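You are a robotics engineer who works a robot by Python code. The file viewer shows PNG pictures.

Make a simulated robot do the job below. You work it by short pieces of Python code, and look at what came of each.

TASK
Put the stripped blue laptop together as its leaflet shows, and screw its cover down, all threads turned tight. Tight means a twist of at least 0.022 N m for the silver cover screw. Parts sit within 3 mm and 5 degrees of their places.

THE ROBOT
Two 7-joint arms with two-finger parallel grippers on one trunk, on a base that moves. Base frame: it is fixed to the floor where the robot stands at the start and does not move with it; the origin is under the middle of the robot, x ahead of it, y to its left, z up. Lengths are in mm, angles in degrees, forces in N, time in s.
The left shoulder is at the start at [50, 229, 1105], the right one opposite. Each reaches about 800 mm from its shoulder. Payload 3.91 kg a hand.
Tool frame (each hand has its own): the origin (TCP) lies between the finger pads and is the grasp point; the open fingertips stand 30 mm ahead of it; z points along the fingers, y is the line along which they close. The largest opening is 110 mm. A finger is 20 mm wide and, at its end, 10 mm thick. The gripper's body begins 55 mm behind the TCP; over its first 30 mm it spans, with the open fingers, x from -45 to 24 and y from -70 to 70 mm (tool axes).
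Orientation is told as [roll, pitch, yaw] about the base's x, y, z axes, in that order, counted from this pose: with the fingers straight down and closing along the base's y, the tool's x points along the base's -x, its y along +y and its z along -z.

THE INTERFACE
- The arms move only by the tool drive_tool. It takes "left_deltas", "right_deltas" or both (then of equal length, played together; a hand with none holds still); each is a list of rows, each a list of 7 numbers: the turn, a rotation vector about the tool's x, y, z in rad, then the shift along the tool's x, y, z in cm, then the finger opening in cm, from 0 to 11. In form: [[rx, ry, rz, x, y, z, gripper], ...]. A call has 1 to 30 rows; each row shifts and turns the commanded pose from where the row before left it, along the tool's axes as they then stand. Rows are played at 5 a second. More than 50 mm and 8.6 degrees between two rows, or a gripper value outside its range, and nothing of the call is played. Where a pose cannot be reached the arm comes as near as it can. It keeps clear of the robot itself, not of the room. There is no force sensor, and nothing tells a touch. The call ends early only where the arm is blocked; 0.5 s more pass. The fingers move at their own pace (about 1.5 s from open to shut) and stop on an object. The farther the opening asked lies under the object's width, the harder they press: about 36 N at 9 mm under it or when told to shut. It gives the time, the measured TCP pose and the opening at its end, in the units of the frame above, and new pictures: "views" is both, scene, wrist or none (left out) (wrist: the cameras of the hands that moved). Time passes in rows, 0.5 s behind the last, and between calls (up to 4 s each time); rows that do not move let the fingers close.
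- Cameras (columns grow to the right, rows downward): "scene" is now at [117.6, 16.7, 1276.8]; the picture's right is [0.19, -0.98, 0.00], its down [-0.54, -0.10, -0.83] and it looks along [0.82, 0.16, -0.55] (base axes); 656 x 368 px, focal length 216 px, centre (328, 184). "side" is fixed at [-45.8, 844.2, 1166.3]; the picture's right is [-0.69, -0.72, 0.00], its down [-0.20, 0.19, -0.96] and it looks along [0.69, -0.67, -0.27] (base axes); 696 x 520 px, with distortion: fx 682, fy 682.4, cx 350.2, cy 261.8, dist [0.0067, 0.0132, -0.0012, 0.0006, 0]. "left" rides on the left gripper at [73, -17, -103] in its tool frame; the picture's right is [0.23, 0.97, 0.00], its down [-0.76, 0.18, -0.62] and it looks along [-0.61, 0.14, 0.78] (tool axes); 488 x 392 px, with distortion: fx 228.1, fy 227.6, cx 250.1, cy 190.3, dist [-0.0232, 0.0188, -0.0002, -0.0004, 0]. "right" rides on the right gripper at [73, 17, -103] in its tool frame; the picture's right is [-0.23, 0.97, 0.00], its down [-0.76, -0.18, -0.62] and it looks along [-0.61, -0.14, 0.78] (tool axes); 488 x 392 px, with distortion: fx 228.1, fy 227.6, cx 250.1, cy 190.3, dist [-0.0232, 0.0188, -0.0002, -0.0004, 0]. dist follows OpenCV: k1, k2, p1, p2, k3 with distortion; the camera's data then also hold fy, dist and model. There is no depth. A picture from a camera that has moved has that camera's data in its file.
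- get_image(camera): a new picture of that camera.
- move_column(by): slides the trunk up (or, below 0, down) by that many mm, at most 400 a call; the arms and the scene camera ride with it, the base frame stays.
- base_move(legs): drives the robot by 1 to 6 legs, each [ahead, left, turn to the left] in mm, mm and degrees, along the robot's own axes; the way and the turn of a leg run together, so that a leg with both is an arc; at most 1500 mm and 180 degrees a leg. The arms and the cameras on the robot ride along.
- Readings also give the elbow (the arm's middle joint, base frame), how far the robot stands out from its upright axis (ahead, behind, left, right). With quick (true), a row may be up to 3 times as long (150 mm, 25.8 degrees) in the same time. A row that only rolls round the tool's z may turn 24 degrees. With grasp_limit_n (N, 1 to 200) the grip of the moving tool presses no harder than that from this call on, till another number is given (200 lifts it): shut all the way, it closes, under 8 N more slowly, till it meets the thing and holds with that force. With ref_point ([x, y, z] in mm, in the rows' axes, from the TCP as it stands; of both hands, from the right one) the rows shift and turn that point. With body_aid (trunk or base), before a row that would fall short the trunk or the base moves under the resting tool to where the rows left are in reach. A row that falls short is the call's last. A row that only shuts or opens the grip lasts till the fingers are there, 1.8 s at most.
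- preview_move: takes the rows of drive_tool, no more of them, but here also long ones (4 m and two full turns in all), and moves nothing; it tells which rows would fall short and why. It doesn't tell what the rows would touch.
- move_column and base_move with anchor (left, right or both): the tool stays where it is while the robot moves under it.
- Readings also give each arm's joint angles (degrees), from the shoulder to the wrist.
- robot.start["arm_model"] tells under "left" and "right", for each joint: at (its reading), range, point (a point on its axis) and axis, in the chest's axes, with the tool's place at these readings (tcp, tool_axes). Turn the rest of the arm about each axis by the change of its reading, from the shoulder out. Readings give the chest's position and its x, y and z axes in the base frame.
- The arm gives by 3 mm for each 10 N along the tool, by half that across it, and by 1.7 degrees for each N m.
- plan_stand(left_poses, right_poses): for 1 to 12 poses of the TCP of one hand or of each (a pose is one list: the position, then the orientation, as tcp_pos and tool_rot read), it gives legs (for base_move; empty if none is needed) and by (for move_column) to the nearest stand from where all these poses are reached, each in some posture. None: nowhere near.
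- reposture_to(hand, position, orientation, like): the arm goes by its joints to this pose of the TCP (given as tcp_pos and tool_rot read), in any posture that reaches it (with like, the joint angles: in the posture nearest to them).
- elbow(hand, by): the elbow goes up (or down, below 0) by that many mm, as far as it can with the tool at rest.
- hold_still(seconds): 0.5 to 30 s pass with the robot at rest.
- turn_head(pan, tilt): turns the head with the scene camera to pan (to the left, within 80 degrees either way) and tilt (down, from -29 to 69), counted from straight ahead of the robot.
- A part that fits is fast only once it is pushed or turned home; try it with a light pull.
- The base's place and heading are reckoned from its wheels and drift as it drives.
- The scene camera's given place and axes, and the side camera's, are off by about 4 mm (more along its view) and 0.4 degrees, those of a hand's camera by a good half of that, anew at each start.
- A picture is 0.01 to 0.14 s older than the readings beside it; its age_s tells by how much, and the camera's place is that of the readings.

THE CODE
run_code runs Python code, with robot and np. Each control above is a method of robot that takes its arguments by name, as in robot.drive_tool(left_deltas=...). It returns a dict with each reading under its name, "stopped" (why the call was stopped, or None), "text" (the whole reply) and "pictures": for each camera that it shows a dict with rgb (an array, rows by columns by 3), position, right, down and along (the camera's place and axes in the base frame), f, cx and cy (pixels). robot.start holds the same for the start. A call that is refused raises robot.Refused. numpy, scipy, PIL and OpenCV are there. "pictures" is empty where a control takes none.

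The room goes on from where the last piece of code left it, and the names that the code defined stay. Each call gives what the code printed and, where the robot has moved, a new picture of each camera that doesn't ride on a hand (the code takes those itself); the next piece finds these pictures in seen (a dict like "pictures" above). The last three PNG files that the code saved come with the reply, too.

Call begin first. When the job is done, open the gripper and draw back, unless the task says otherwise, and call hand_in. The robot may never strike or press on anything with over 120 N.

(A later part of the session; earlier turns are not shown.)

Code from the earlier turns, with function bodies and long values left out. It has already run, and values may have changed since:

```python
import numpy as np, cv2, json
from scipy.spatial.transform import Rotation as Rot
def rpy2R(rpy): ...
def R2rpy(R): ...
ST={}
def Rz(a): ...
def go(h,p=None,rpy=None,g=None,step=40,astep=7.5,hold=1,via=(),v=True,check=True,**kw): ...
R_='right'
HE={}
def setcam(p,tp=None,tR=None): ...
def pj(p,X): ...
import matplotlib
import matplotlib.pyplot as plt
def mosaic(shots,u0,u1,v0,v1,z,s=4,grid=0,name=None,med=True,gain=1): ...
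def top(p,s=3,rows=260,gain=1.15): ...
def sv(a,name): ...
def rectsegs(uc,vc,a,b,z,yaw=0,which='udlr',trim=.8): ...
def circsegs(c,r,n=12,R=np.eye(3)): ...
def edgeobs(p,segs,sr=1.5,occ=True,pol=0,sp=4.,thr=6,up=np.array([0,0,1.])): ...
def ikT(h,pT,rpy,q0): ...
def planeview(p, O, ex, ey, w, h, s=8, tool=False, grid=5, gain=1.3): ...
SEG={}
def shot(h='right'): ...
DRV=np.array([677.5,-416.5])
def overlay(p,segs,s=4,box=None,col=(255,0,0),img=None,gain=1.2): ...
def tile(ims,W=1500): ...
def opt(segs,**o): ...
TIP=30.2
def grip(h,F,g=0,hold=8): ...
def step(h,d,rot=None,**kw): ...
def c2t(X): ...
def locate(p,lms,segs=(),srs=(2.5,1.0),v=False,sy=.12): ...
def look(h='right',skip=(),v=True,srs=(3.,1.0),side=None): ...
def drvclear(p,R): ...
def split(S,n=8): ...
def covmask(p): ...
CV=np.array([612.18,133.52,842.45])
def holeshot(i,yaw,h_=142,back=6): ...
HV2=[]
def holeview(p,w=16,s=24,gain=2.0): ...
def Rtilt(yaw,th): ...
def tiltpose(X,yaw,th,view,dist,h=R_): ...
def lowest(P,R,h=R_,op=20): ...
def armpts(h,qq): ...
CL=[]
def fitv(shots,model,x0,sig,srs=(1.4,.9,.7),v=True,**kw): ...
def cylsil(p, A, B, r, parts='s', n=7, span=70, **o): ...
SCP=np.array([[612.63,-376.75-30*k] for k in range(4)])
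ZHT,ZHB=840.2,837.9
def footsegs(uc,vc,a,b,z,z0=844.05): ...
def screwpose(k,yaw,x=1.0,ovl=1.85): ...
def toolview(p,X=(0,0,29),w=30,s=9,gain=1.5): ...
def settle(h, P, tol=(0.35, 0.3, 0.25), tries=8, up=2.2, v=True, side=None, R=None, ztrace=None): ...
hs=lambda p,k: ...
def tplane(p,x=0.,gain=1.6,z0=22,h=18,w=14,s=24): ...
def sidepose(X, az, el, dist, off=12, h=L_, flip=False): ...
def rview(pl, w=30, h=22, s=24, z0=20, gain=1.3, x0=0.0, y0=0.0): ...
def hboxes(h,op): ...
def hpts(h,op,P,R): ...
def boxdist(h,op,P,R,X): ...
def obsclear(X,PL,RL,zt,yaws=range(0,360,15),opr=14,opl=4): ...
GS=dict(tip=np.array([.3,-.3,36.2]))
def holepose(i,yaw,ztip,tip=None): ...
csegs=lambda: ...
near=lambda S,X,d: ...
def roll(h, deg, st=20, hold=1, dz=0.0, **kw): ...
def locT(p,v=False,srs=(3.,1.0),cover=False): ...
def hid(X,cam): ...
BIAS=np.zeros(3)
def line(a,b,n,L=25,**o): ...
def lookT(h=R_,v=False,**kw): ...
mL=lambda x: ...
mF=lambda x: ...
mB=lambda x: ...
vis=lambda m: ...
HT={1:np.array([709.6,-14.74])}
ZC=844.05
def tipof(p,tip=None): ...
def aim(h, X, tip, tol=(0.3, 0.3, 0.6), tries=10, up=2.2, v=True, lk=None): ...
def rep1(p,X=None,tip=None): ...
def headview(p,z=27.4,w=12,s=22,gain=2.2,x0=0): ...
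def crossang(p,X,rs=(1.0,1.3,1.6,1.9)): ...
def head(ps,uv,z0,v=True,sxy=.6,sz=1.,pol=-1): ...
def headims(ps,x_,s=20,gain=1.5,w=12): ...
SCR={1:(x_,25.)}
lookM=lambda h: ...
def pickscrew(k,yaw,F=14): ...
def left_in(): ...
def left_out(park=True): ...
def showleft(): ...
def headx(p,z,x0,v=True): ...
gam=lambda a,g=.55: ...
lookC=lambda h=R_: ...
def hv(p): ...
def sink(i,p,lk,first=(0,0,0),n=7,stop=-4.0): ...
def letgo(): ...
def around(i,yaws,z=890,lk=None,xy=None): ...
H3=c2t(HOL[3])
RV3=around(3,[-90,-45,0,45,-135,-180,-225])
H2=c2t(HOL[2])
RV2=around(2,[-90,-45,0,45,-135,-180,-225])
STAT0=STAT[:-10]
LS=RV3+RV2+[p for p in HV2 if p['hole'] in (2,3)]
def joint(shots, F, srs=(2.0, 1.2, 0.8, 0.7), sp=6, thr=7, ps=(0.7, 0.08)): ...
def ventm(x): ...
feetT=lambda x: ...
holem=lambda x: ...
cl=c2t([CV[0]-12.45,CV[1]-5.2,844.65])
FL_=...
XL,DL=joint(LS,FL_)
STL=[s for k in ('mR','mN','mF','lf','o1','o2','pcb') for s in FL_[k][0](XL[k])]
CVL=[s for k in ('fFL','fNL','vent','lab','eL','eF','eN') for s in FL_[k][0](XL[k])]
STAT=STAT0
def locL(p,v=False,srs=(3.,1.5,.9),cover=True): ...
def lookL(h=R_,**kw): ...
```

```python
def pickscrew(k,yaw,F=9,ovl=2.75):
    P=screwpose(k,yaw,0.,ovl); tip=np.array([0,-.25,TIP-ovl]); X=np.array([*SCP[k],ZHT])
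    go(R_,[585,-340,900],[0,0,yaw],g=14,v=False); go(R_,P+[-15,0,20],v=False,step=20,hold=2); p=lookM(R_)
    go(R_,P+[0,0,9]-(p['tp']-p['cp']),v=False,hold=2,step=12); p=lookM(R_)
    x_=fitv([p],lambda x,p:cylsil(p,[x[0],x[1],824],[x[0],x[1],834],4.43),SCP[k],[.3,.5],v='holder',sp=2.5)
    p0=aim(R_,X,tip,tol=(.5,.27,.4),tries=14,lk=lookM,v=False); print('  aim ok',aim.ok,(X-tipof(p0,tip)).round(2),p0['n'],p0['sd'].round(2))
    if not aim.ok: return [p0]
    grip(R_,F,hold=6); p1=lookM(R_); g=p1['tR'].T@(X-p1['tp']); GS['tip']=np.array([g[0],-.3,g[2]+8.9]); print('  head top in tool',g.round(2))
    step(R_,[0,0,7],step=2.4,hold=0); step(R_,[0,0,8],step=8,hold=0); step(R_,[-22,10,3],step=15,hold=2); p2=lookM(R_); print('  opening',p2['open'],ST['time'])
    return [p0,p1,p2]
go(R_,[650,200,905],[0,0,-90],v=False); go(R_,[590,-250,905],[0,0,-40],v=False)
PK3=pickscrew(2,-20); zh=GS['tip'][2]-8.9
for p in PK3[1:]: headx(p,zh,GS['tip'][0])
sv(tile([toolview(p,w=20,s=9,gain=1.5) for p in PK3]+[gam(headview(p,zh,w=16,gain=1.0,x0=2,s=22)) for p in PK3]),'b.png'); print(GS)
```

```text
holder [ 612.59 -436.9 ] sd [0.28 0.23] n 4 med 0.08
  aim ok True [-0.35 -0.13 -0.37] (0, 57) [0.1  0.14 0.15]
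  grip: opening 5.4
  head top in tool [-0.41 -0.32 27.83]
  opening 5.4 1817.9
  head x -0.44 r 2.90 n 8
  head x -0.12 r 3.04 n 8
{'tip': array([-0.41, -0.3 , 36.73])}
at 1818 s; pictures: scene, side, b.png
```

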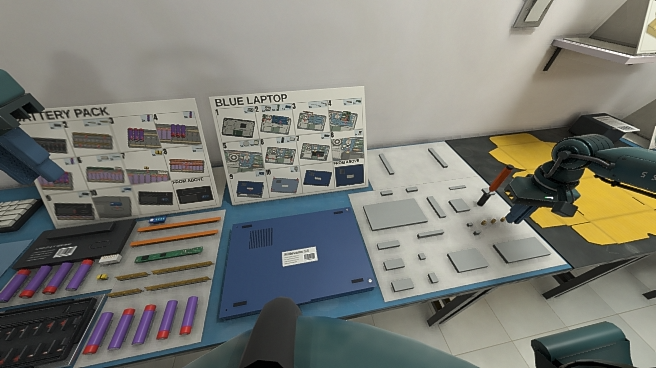

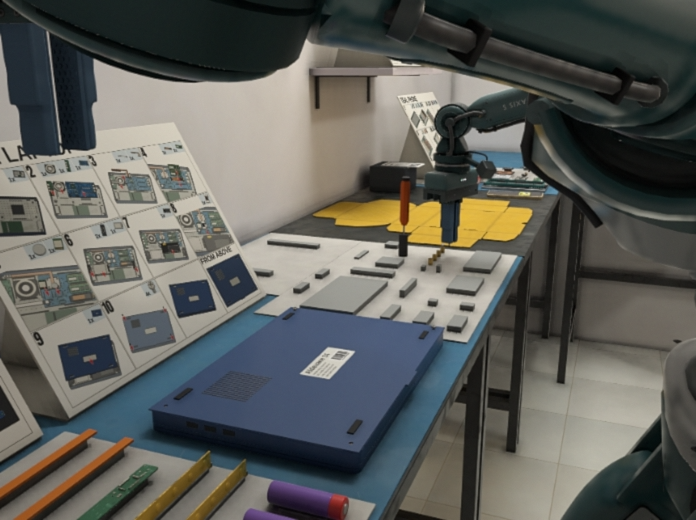

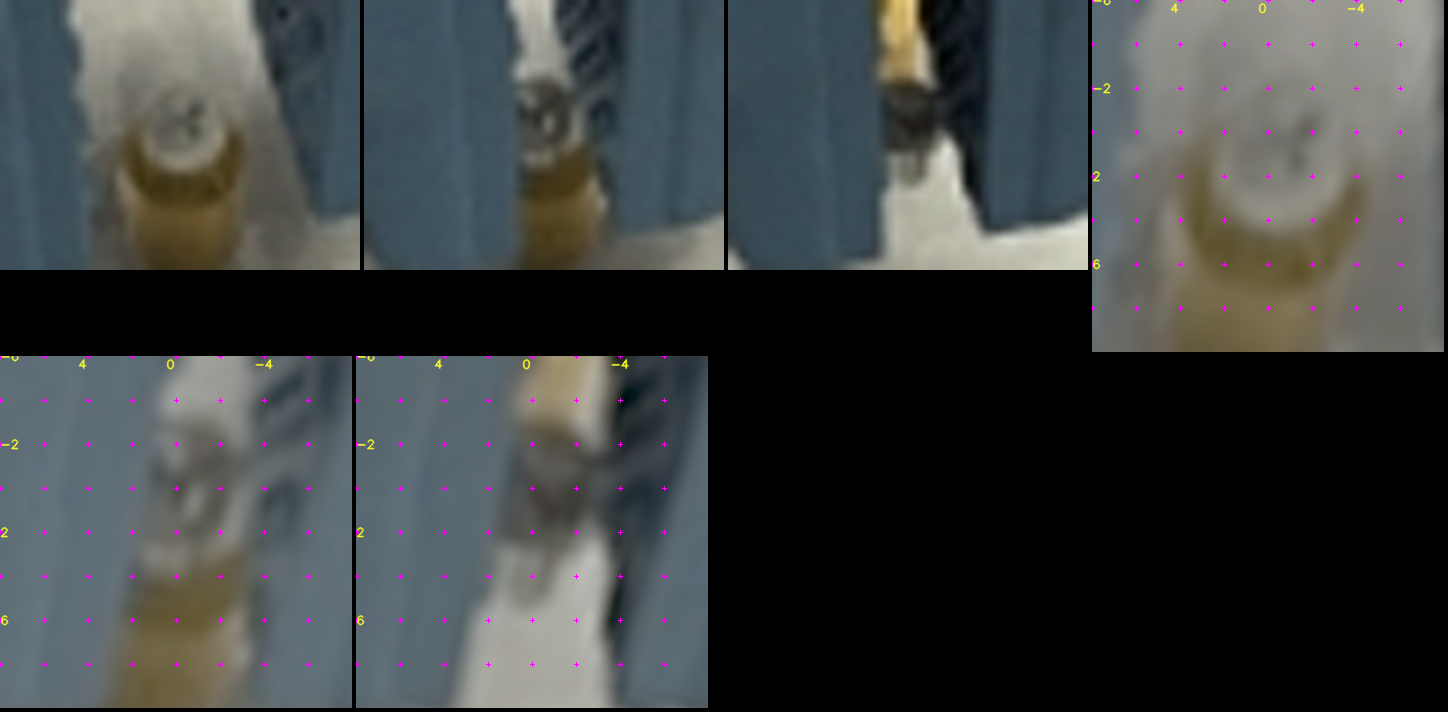

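```python
GS['tip']=np.array([-.15,-.3,36.73])
def tohole(i):
    R=rpy2R([0,0,-90]); P=np.array([*HT[i],ZC+8])-R@GS['tip']
    go(R_,P+[0,0,4],R,step=25,via=[([580,-330,903],None,20),([590,-100,903],[0,0,-70],30),([P[0]-10,P[1]-15,903],R,30)],hold=2,v=False); p=lookL(v=True); rep1(p,HT[i]); zh=GS['tip'][2]-8.9; headx(p,zh,GS['tip'][0])
    sv(tile([gam(headview(p,zh,w=16,gain=1.0,x0=3,s=26)),toolview(p,w=20,s=10,gain=1.5)]),'b.png'); return p
p=tohole(2)
```

```text
loc None [708.97 278.92 889.97] -prior [-0.27 -0.1  -0.91] [ 0.02 -0.09  0.08] sd [0.09 0.09 0.1 ] n (0, 139) med 0.17
  tip [-0.38 -1.38] z-ZC 9.18 act-cmd [-0.51 -1.4  -2.81] read-cmd [-0.4 -2.2 -3.2] yaw -89.7 op 5.4 (0, 139)
  head x -0.48 r 2.87 n 8
at 1824 s; pictures: scene, side, b.png
```

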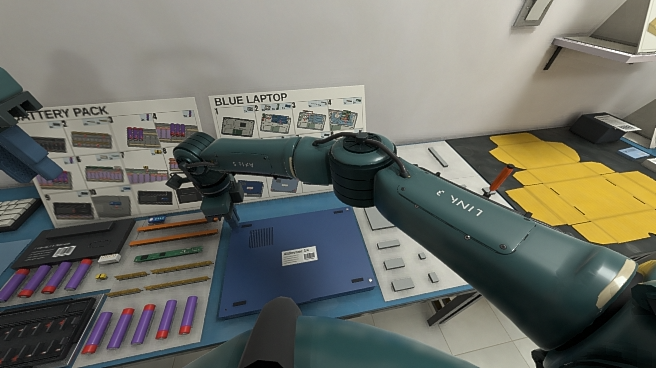

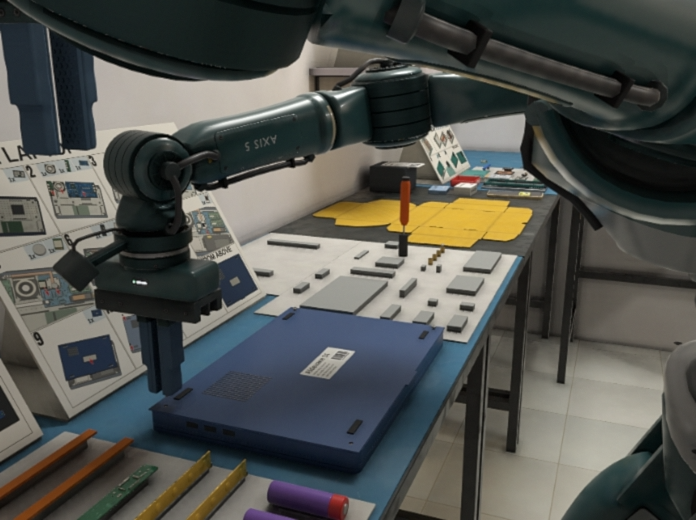

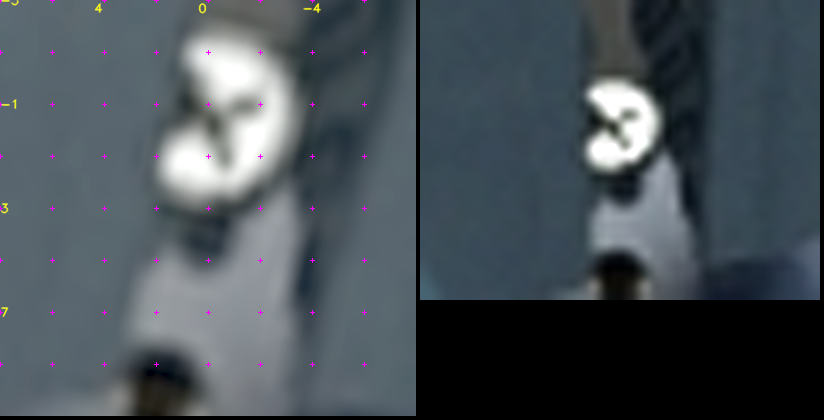

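```python
GS['tip']=np.array([-.45,-.45,36.73])
def seat(i,lk):
    zh=GS['tip'][2]-8.9
    p=aim(R_,[*HT[i],ZC+1.3],GS['tip'],tol=(.28,.28,.7),tries=10,lk=lk,v=False); print(aim.ok); rep1(p,HT[i]); x_=headx(p,zh,GS['tip'][0]); S=[p]
    if aim.ok and abs(x_-GS['tip'][0])<.4:
        for k in range(7):
            z0=tipof(p)[2]; step(R_,[0,0,-1.25],hold=1); p=lk(R_); S.append(p); rep1(p,HT[i]); z=tipof(p)[2]-ZC
            if (p['tp']-p['cp'])[2]-(S[0]['tp']-S[0]['cp'])[2]>1.4 or z<-4.2: break
    sv(tile([gam(headview(p,zh,w=14,gain=1.0,x0=2,s=17)) for p in S]),'b.png'); return S
IS=seat(2,lookL)
```

```text
True
  tip [-0.22  0.01] z-ZC 1.94 act-cmd [ 0.35 -0.65 -2.93] read-cmd [-0.6 -0.7 -2.1] yaw -89.7 op 5.4 (0, 126)
  head x -0.46 r 2.87 n 8
  tip [-0.15 -0.11] z-ZC 0.41 act-cmd [ 0.43 -0.77 -3.21] read-cmd [-0.6 -1.3 -3.1] yaw -89.7 op 5.4 (0, 127)
  tip [-0.13 -0.1 ] z-ZC -0.65 act-cmd [ 0.43 -0.75 -3.02] read-cmd [ 0.1  0.  -3.6] yaw -89.7 op 5.4 (0, 128)
  tip [-0.13 -0.06] z-ZC -1.93 act-cmd [ 0.44 -0.71 -3.05] read-cmd [ 0.6 -0.8 -4.1] yaw -89.7 op 5.4 (0, 121)
  tip [-0.51  0.15] z-ZC -3.20 act-cmd [-0.01 -0.51 -3.06] read-cmd [ 0.6 -1.1 -4. ] yaw -89.8 op 5.4 (0, 123)
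  tip [-0.29  0.07] z-ZC -4.49 act-cmd [ 0.26 -0.59 -3.11] read-cmd [-0.9  0.3 -3. ] yaw -89.7 op 5.5 (0, 123)
at 1828 s; pictures: scene, side, b.png
```

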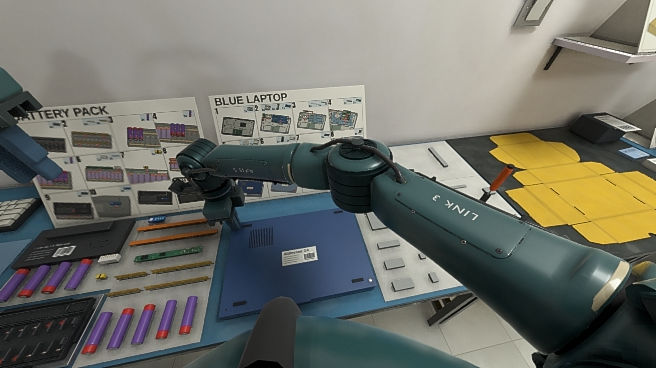

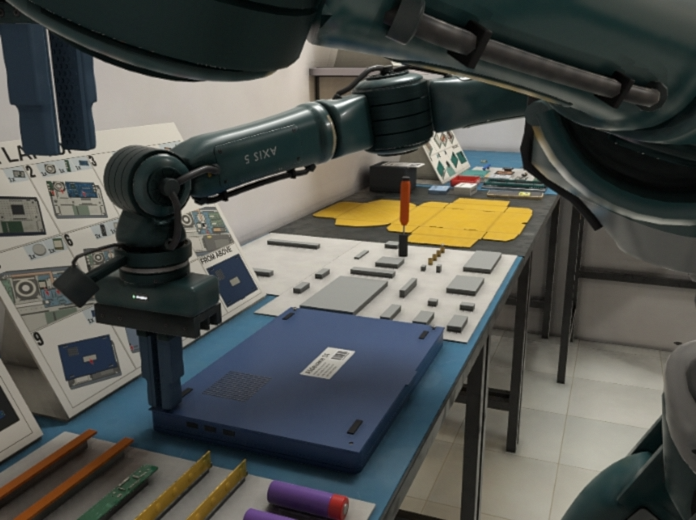

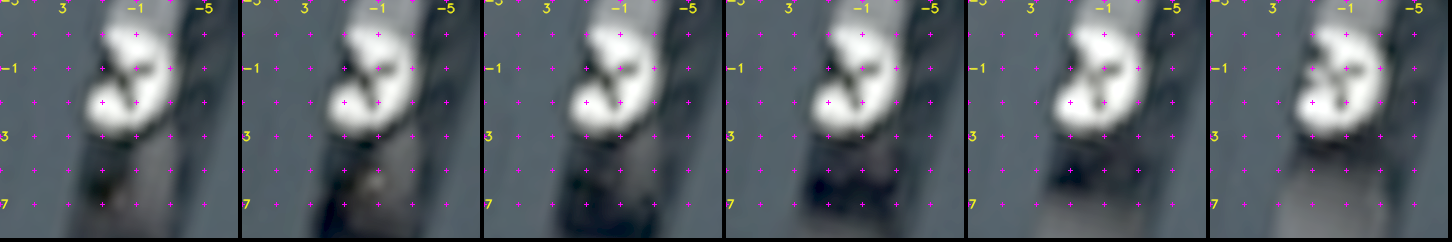

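```python
letgo(); S=[lookL()]
for d_ in (-90,180): roll(R_,d_,hold=2); S.append(lookL())
x_,an=head(S,HT[2],848.5); SCR[2]=(x_,an); ims=headims(S,x_,gain=1.5)
step(R_,[0,0,10],hold=0); go(R_,[650,200,905],[0,0,-90],v=False); go(R_,[590,-250,905],[0,0,-40],v=False)
for yaw in (-15,-20,-25,-30):
    P=screwpose(3,yaw); qq,e=ikT(R_,P,rpy2R([0,0,yaw]),ST['right_joint angles']); print(yaw,round(drvclear(P,rpy2R([0,0,yaw])),1),round(drvclear(P+[0,0,9],rpy2R([0,0,yaw])),1),qq.round(0),round(e,2))
sv(tile(ims),'a.png')
```

```text
head [709.19 280.33] top-ZC 4.36 r 3.06 sd [0.06 0.06 0.13 0.04] n 48 cross [(22, np.float64(0.13)), (22, np.float64(0.083)), (20, np.float64(0.059))]
-15 9.6 9.6 [  67.   84.  -85.   79.  -90.   72. -169.] 6.08
-20 7.0 7.0 [  84.   84. -104.   77.  -86.   70. -167.] 0.0
-25 6.9 6.9 [  84.   84. -104.   77.  -86.   70. -162.] 0.0
-30 9.2 9.2 [  84.   84. -104.   77.  -86.   70. -157.] 0.0
at 1841 s; pictures: scene, side, a.png
```

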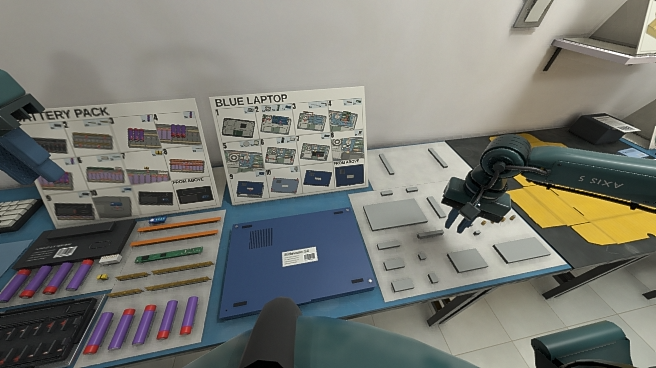

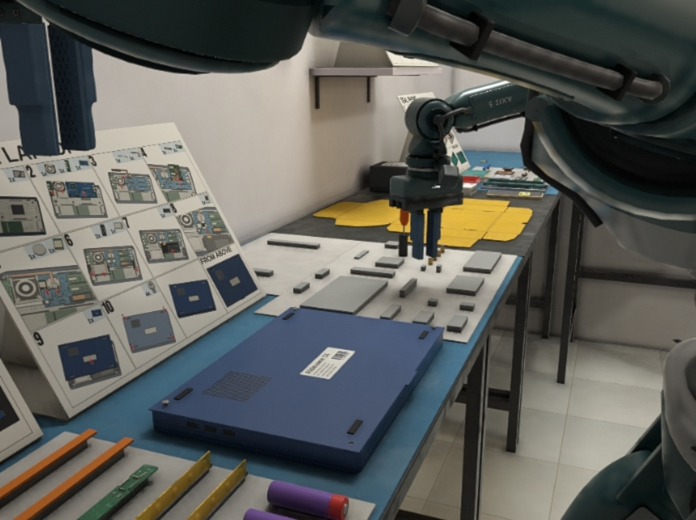

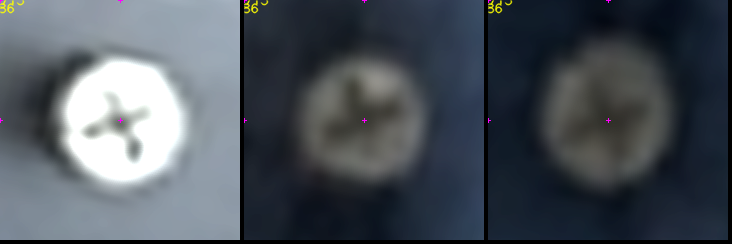

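```python
DRV=np.array([676.65,-417.0]) if isinstance(DRV,np.ndarray) else (676.65,-417.0)
for yaw in (-35,-38,-45): print(yaw,round(drvclear(screwpose(3,yaw),rpy2R([0,0,yaw])),1))
go(R_,[580,-340,900],[0,0,-38],g=14,v=False)
_go=pickscrew
def pick4(yaw=-38,F=9,ovl=2.75,k=3):
    P=screwpose(k,yaw,0.,ovl); tip=np.array([0,-.25,TIP-ovl]); X=np.array([*SCP[k],ZHT])
    go(R_,P+[-15,0,20],[0,0,yaw],via=[([580,-450,898],None,25)],v=False,step=20,hold=2); p=lookM(R_)
    go(R_,P+[0,0,9]-(p['tp']-p['cp']),v=False,hold=2,step=12); p=lookM(R_); print(p['n'],p['sd'].round(2))
    x_=fitv([p],lambda x,p:cylsil(p,[x[0],x[1],824],[x[0],x[1],834],4.43),SCP[k],[.4,.4],v='holder',sp=2.5)
    sv(overlay(p,hs(p,k),s=10),'a.png')
    p0=aim(R_,X,tip,tol=(.35,.3,.4),tries=14,lk=lookM,v=False); print('  aim ok',aim.ok,(X-tipof(p0,tip)).round(2),p0['n'],p0['sd'].round(2)); return p0,X
p0,X=pick4(); sv(tile([overlay(p0,hs(p0,3),s=10),toolview(p0,w=22,s=10)]),'b.png')
```

```text
-35 10.7
-38 11.9
-45 13.7
(0, 34) [0.13 0.14 0.19]
holder [ 612.6  -466.76] sd [0.28 0.34] n 4 med 0.24
  aim ok True [ 0.11  0.26 -0.2 ] (0, 32) [0.12 0.14 0.19]
at 1848 s; pictures: scene, side, a.png, b.png
```

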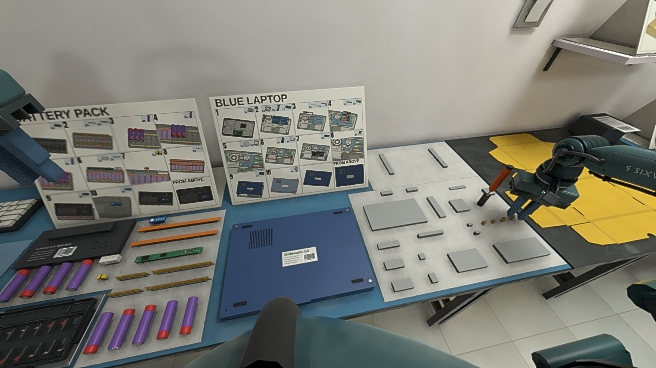

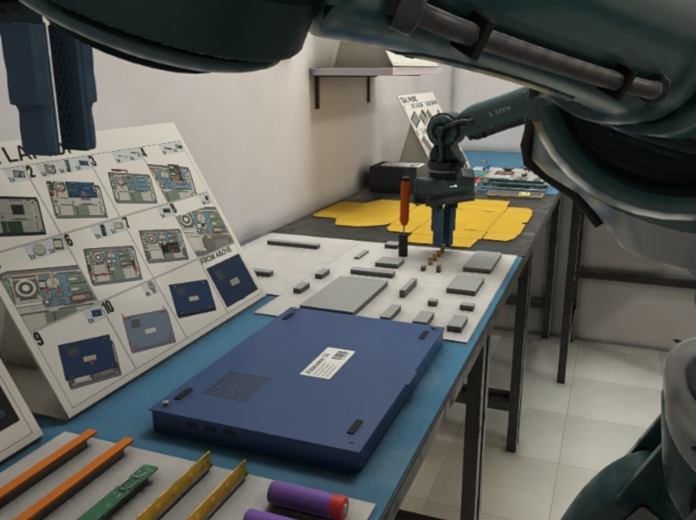

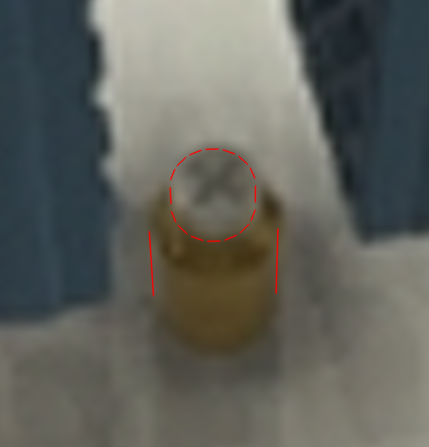

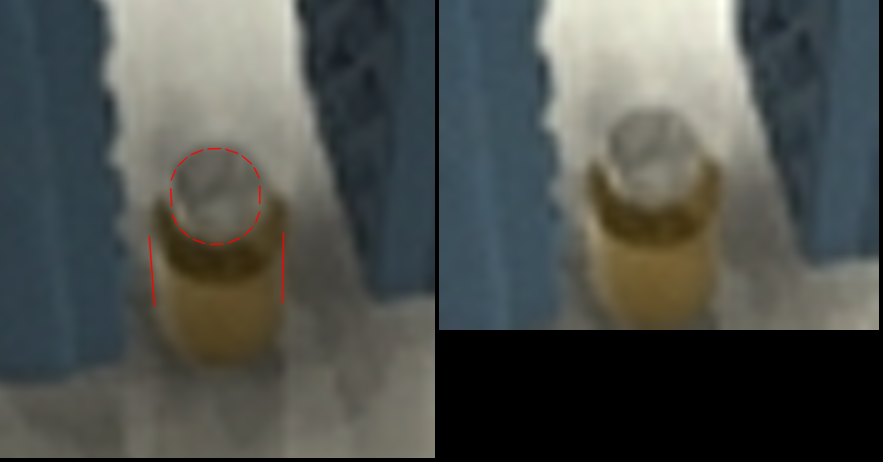

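```python
grip(R_,9,hold=6); p1=lookM(R_); g=p1['tR'].T@(X-p1['tp']); GS['tip']=np.array([g[0],-.35,g[2]+8.9]); print('  head top in tool',g.round(2))
step(R_,[0,0,7],step=2.4,hold=0); step(R_,[0,0,8],step=8,hold=0); step(R_,[-32,18,5],step=15,hold=2); p2=lookM(R_); print('  opening',p2['open'],ST['time'])
zh=g[2]
for p in (p1,p2): headx(p,zh,GS['tip'][0])
sv(tile([toolview(p,w=20,s=9,gain=1.5) for p in (p1,p2)]+[gam(headview(p,zh,w=16,gain=1.0,x0=2,s=22)) for p in (p1,p2)]),'b.png')
```

```text
grip: opening 5.4
  head top in tool [ 0.05  0.02 27.6 ]
  opening 5.4 1852.9
  head x -0.07 r 2.93 n 8
  head x 0.10 r 3.02 n 8
at 1853 s; pictures: scene, side, b.png
```

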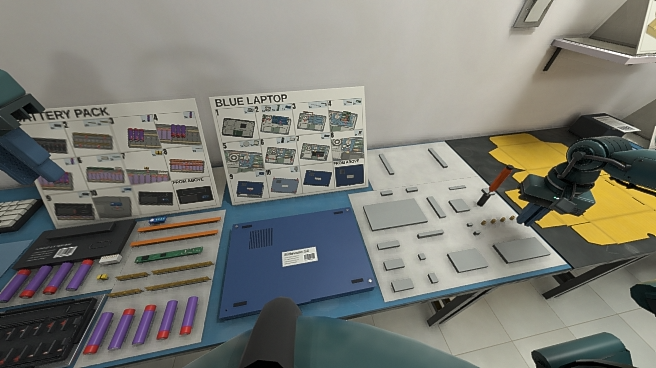

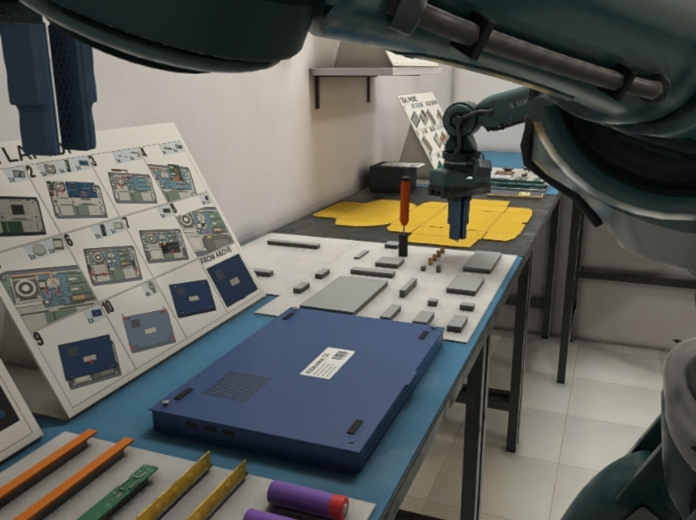

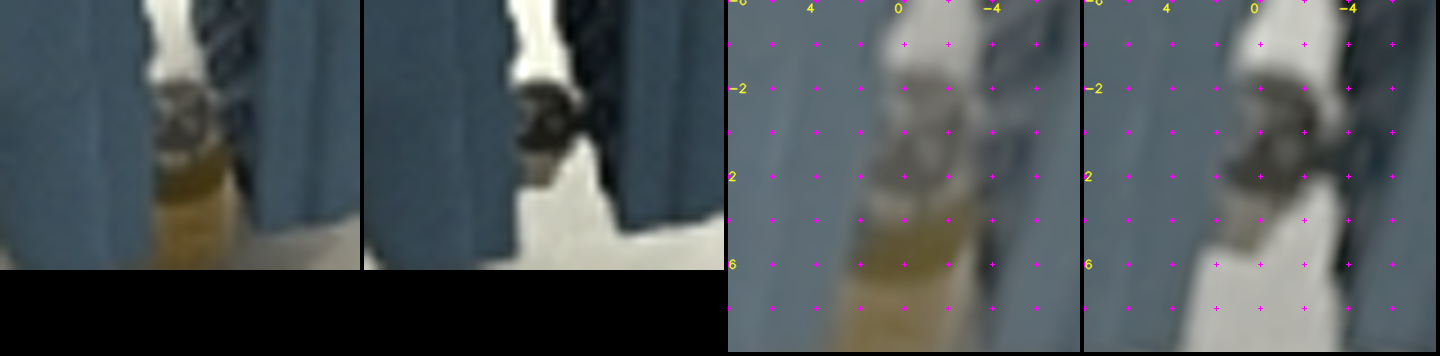

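```python
GS['tip']=np.array([.05,-.05,36.5]); p=tohole(3)
```

```text
loc None [511.59 278.52 887.55] -prior [-0.25  0.03 -1.07] [0.01 0.05 0.15] sd [0.16 0.12 0.21] n (0, 93) med 0.25
  tip [-1.36 -1.04] z-ZC 7.00 act-cmd [-1.33 -1.04 -5.  ] read-cmd [-1.8 -1.8 -6.5] yaw -89.6 op 5.4 (0, 93)
  head x -0.22 r 2.85 n 8
at 1859 s; pictures: scene, side, b.png
```

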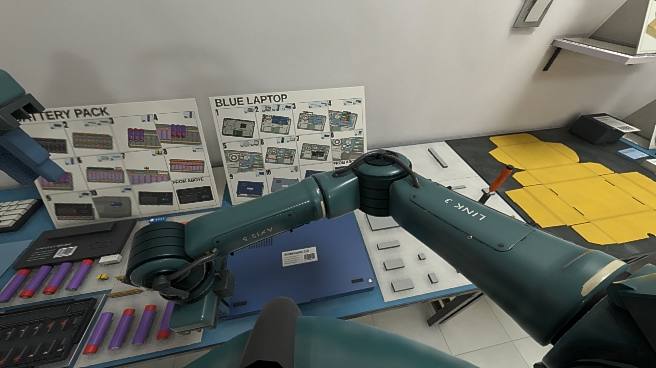

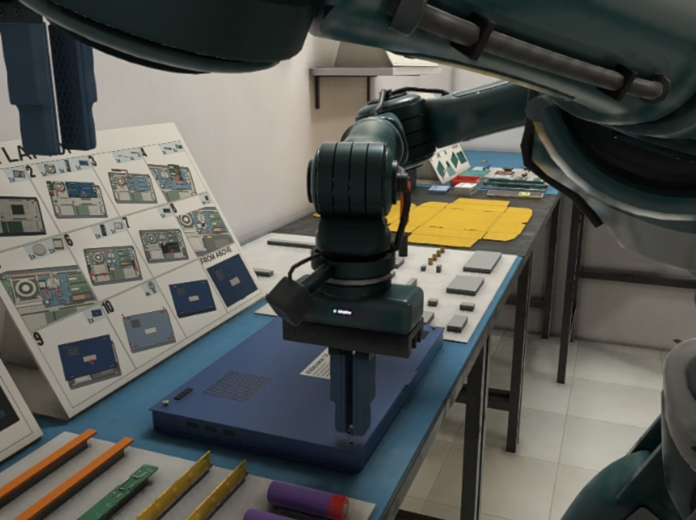

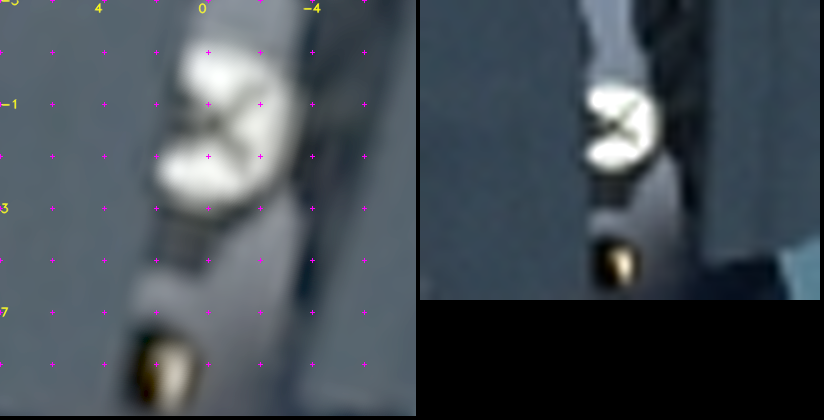

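```python
GS['tip']=np.array([-.15,0.,36.5]); IS=seat(3,lookL)
```

```text
True
  tip [-0.13 -0.04] z-ZC 1.54 act-cmd [-0.47 -0.11 -3.97] read-cmd [ 0.1 -1.2 -4.4] yaw -89.9 op 5.4 (0, 86)
  head x -0.22 r 2.85 n 8
  tip [0.15 0.04] z-ZC 0.78 act-cmd [-0.2  -0.04 -3.48] read-cmd [ 0.4 -0.6 -5.2] yaw -89.9 op 5.4 (0, 86)
  tip [0.07 0.07] z-ZC -1.33 act-cmd [-0.27 -0.02 -4.35] read-cmd [-0.6  0.  -5.5] yaw -89.9 op 5.4 (0, 79)
  tip [0.07 0.08] z-ZC -2.30 act-cmd [-0.27 -0.01 -4.06] read-cmd [-0.8 -1.1 -5.2] yaw -89.9 op 5.4 (0, 73)
  tip [-0.01  0.11] z-ZC -3.44 act-cmd [-0.35  0.06 -3.95] read-cmd [-1.  -1.1 -4.7] yaw -89.9 op 5.4 (0, 69)
  tip [-0.17  0.11] z-ZC -3.90 act-cmd [-0.52  0.02 -3.16] read-cmd [-1.1 -1.1 -3.8] yaw -89.9 op 5.4 (0, 68)
  tip [-0.16  0.13] z-ZC -3.88 act-cmd [-0.51  0.04 -1.9 ] read-cmd [-1.1 -1.1 -2.6] yaw -89.9 op 5.4 (0, 68)
at 1863 s; pictures: scene, side, b.png
```

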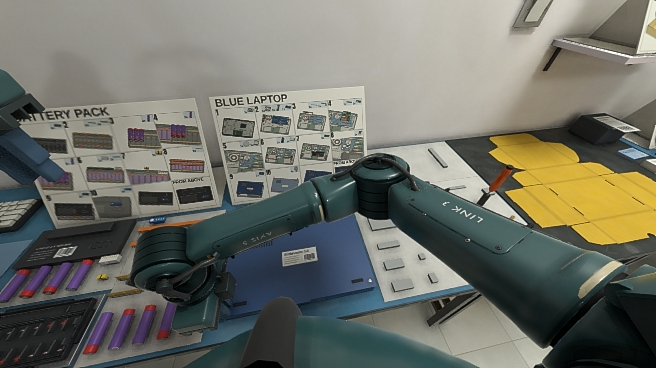

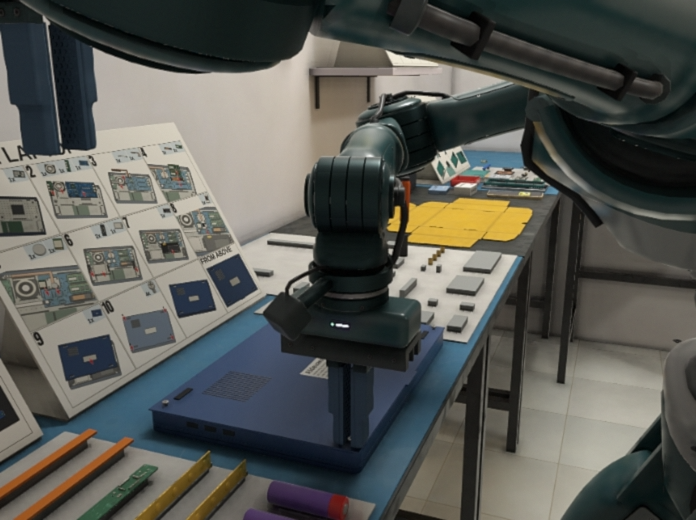

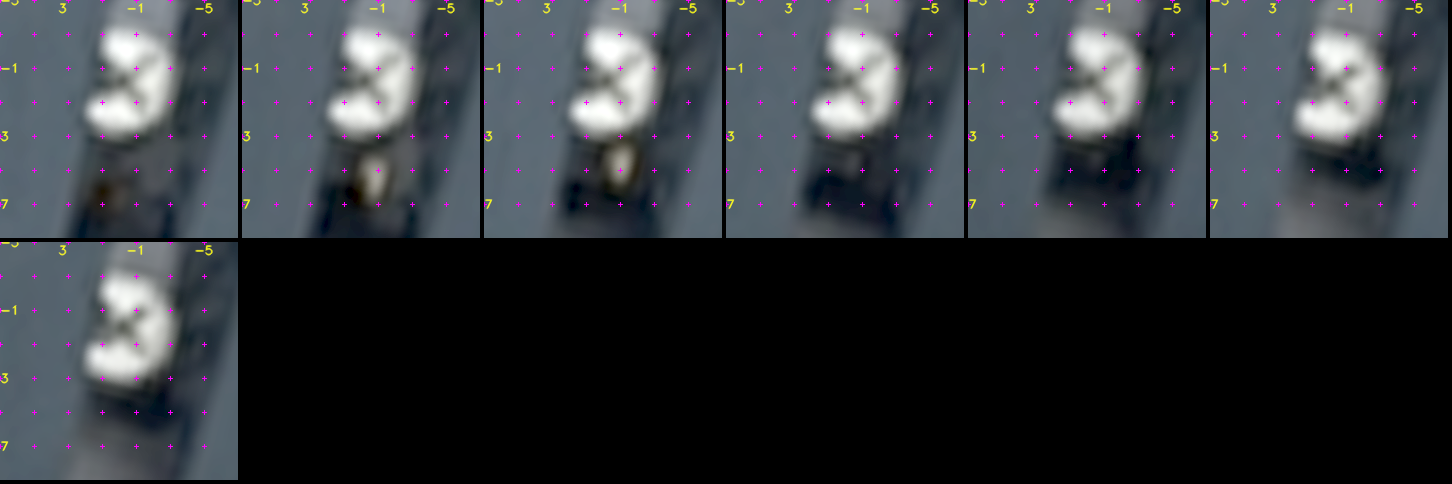

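```python
step(R_,[0,0,1.2],hold=0); letgo(); S=[lookL()]
for d_ in (-135,180,45): roll(R_,d_,hold=2); S.append(lookL())
x_,an=head(S,HT[3],848.6); SCR[3]=(x_,an); ims=headims(S,x_,gain=1.5)
step(R_,[0,0,12],hold=0); go(R_,[590,100,920],[0,0,-90],v=False)
DV=[]
go(R_,[600,-200,1000],[0,0,-90],g=60,v=False)
for P,yaw in [([660,-365,1020],-90),([640,-385,1020],-45),([625,-425,1020],-20)]:
    try: go(R_,P,[0,0,yaw],hold=3,v=False); DV.append(look(R_,side='mat'))
    except Exception as e: print(str(e)[:300])
sv(tile(ims),'a.png'); sv(tile([top(p,1.5) for p in DV]),'b.png')
```

```text
head [512.6  279.69] top-ZC 4.38 r 3.03 sd [0.05 0.05 0.1  0.03] n 64 cross [(41, np.float64(0.094)), (38, np.float64(0.06)), (39, np.float64(0.097)), (56, np.float64(0.002))]
  loc mat [ 661.95 -363.97 1018.96] -prior [ 0.66  0.25 -0.14] [ 0.04 -0.05  0.21] sd [0.32 0.3  0.32] n (0, 67) med 0.39
  loc mat [ 641.17 -384.17 1019.29] -prior [ 0.45 -0.22  0.19] [ 0.   -0.02  0.14] sd [0.32 0.32 0.23] n (0, 76) med 0.30
  loc mat [ 626.14 -423.81 1019.98] -prior [0.52 0.99 0.1 ] [-0.07  0.05  0.11] sd [0.31 0.31 0.24] n (0, 79) med 0.37
at 1883 s; pictures: scene, side, a.png, b.png
```

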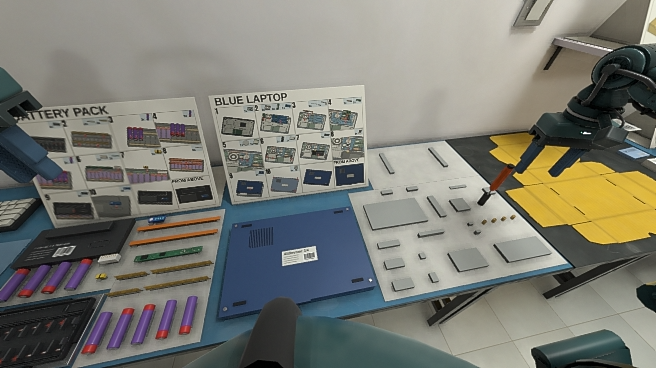

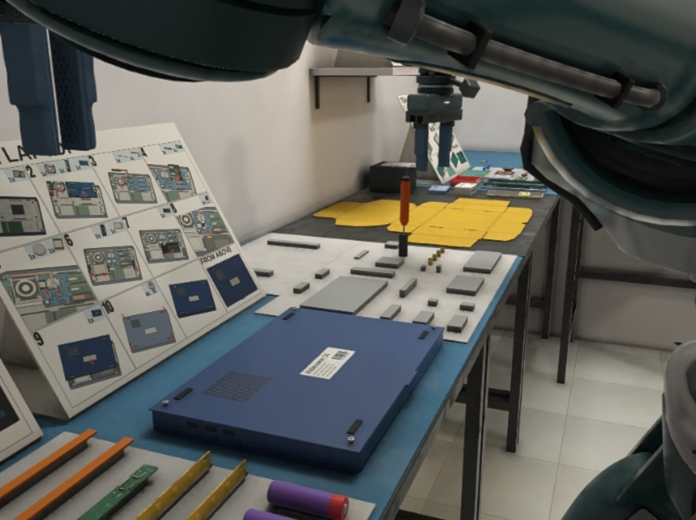

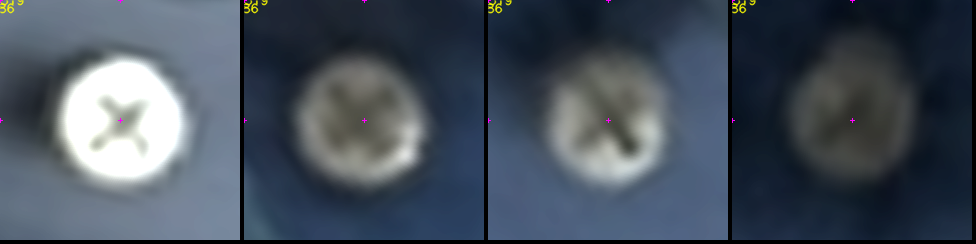

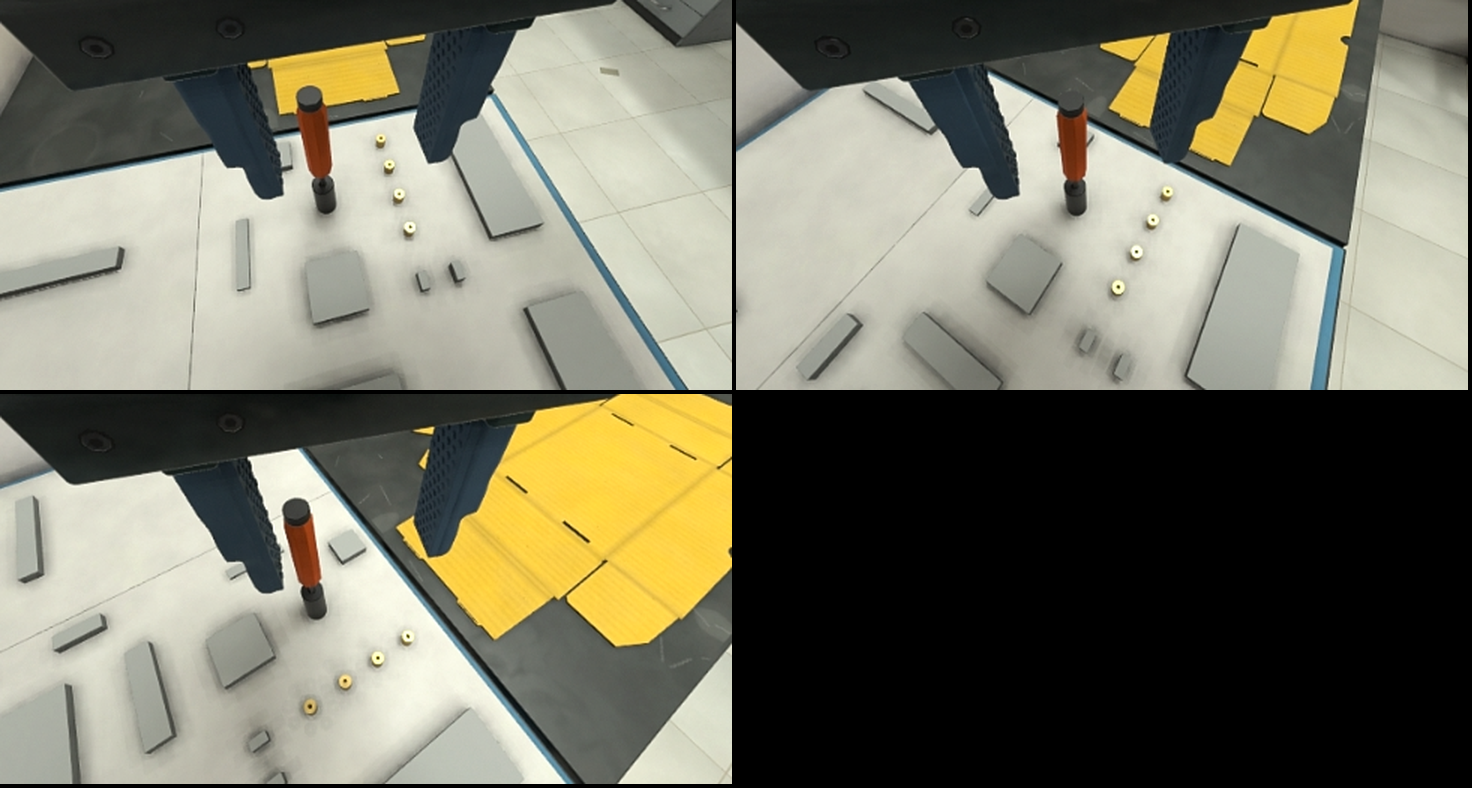

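```python
for P,yaw in [([620,-400,975],-30),([655,-350,975],-90),([700,-350,975],-130)]:
    try: go(R_,P,[0,0,yaw],via=[([P[0],P[1],1020],[0,0,yaw])],hold=3,v=False); DV.append(look(R_,side='mat')); step(R_,[0,0,45],hold=0)
    except Exception as e: print(str(e)[:300])
def vplane(p,X,z1,z0,w=30,s=7,gain=1.3,grid=5):
    d=np.array([X[0],X[1],0])-p['pos']*[1,1,0]; d/=np.linalg.norm(d); ex=np.array([d[1],-d[0],0])
    im=planeview(p,np.array([X[0],X[1],z1])-ex*w/2,ex,[0,0,-1],w,z1-z0,s=s,grid=0,gain=gain)
    for z in np.arange(z1,z0,-grid):
        y_=int((z1-z)*s); cv2.drawMarker(im,(int(w/2*s),y_),(255,0,255),cv2.MARKER_CROSS,5,1)
        if z%10==0: cv2.putText(im,'%d'%z,(0,y_+4),0,.4,(0,120,0),1,cv2.LINE_AA)
    cv2.putText(im,'%d'%np.degrees(np.arctan2(-d[1],-d[0])),(int(w*s)-40,14),0,.5,(0,0,255),1,cv2.LINE_AA)
    return im
sv(tile([vplane(p,DRV,1000,840,s=6) for p in DV+CL[1:]],1600),'a.png')
```

```text
loc mat [ 620.51 -399.29  974.91] -prior [-0.39  0.41 -0.39] [-0.09  0.08  0.19] sd [0.24 0.25 0.15] n (0, 94) med 0.25
  loc mat [ 656.73 -348.5   974.8 ] -prior [ 0.22  1.25 -0.26] [ 0.07 -0.05  0.15] sd [0.24 0.22 0.26] n (0, 73) med 0.26
  loc mat [ 703.13 -349.97  974.13] -prior [ 1.5  -0.68  0.09] [-0.04  0.02  0.13] sd [0.19 0.18 0.29] n (0, 96) med 0.22
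at 1892 s; pictures: scene, side, a.png
```

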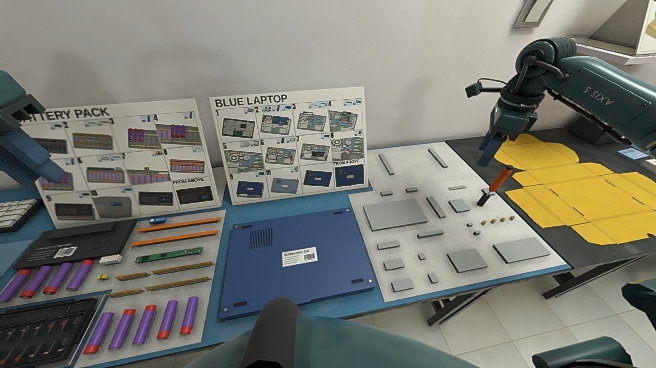

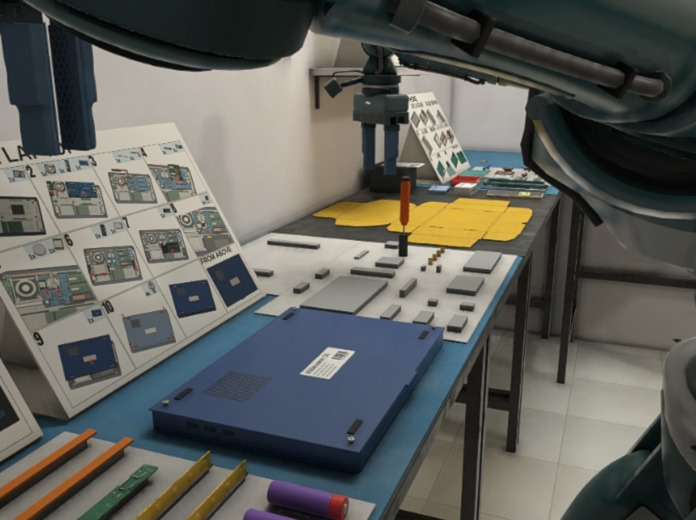

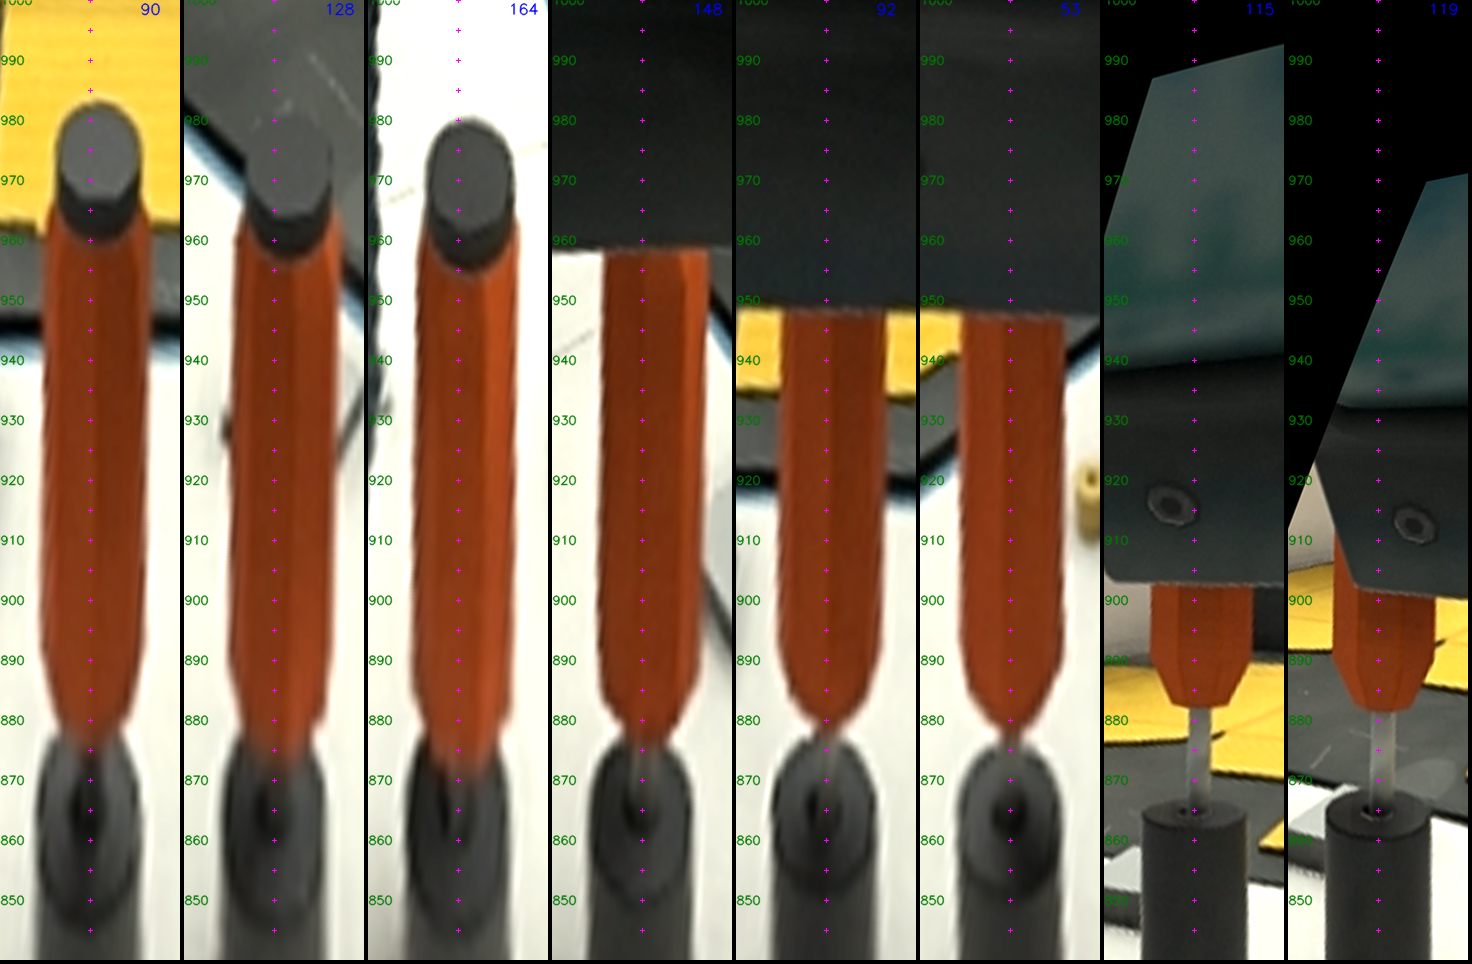

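```python
for p in DV+CL[1:]: p.pop('m1',None)
ax=lambda x,z:np.array([x[0]+(x[2]-x[0])*(z-830)/140,x[1]+(x[3]-x[1])*(z-830)/140,z])
def dm(x,p): return split(cylsil(p,ax(x,895),ax(x,955),x[4]),4)+cylsil(p,ax(x,x[5]-4),ax(x,x[5]),x[6],'b')+opt(circsegs(ax(x,x[5]),x[6],12),pol=0)[:0]+cylsil(p,ax(x,x[5]-4),ax(x,x[5]),x[6],'B')+(cylsil(p,ax(x,868),ax(x,880),x[7]) if p['pos'][2]<950 else [])
DX=fitv(DV+CL[1:],dm,[676.65,-417,675.3,-418.5,8.6,973,7.2,2],[.5,.5,2,2,.5,2,.5,.4],srs=(2.5,1.5,1.),v='driver')
import matplotlib; matplotlib.use('Agg'); import matplotlib.pyplot as plt
fig,axs=plt.subplots(1,1,figsize=(14,7))
for p in DV+CL[1:]:
    az=np.degrees(np.arctan2(*(p['pos']-ax(DX,920))[1::-1])); a=np.radians(az+np.arange(-70,70.1,1.)); zs=np.arange(900,945,1.) if p['pos'][2]>950 else np.arange(893,899,.5)
    P_=np.array([[ax(DX,z)+8.6*np.array([np.cos(t),np.sin(t),0]) for t in a] for z in zs]); uv=pj(p,P_.reshape(-1,3)).astype(np.float32)
    g=cv2.remap(p['rgb'][...,0].astype(np.float32),uv[:,0].reshape(len(zs),-1),uv[:,1].reshape(len(zs),-1),cv2.INTER_CUBIC).mean(0); axs.plot(np.degrees(a),g/np.median(g),label='%d'%az)
axs.set_ylim(.7,1.5); axs.set_xticks(np.arange(-15,240,15)); axs.grid(); axs.legend(); fig.savefig('a.png',dpi=90); plt.close(fig)
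sv(tile([overlay(p,dm(DX,p),s=6) for p in DV[:4]]),'b.png')
```

```text
driver [ 676.62 -416.99  675.13 -418.68    8.79  973.06    7.29    2.02] sd [0.12 0.17 0.07 0.09 0.02 0.14 0.06 0.08] n 213 med 0.18
Traceback (most recent call last):
  File "code248", line 5, in <module>
    import matplotlib; matplotlib.use('Agg'); import matplotlib.pyplot as plt
    ^^^^^^^^^^^^^^^^^
ModuleNotFoundError: No module named 'matplotlib'
at 1892 s; pictures: none, as the robot has not moved
```

```python
rows_=[]; A_=np.arange(-20,240,.2)
for p in DV+CL[1:]:
    az=np.degrees(np.arctan2(*(p['pos']-ax(DX,920))[1::-1])); a=np.radians(A_); zs=np.arange(900,945,1.) if p['pos'][2]>950 else np.arange(893,899,.5)
    P_=np.array([ax(DX,z)+8.6*np.c_[np.cos(a),np.sin(a),0*a] for z in zs]); uv=pj(p,P_.reshape(-1,3)).astype(np.float32)
    g=cv2.remap(p['rgb'][...,0].astype(np.float32),uv[:,0].reshape(len(zs),-1),uv[:,1].reshape(len(zs),-1),cv2.INTER_CUBIC).mean(0); ok=np.abs(A_-az)<66; g=g/np.median(g[ok])
    im=np.full((110,len(A_),3),255,np.uint8)
    for t in np.arange(-15,240,15): x_=int((t+20)*5); cv2.line(im,(x_,0),(x_,110),(200,200,200),1); cv2.putText(im,'%d'%t,(x_+2,10),0,.35,(0,0,200),1)
    cv2.polylines(im,[np.c_[np.where(ok)[0],np.clip(70-(g[ok]-1)*230,0,109)].astype(np.int32)],False,(200,0,0),1,cv2.LINE_AA); rows_.append(im)
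sv(np.vstack(rows_),'a.png'); sv(tile([overlay(p,dm(DX,p),s=6) for p in DV[:4]]),'b.png')
```

```text
at 1892 s; pictures: a.png, b.png
```

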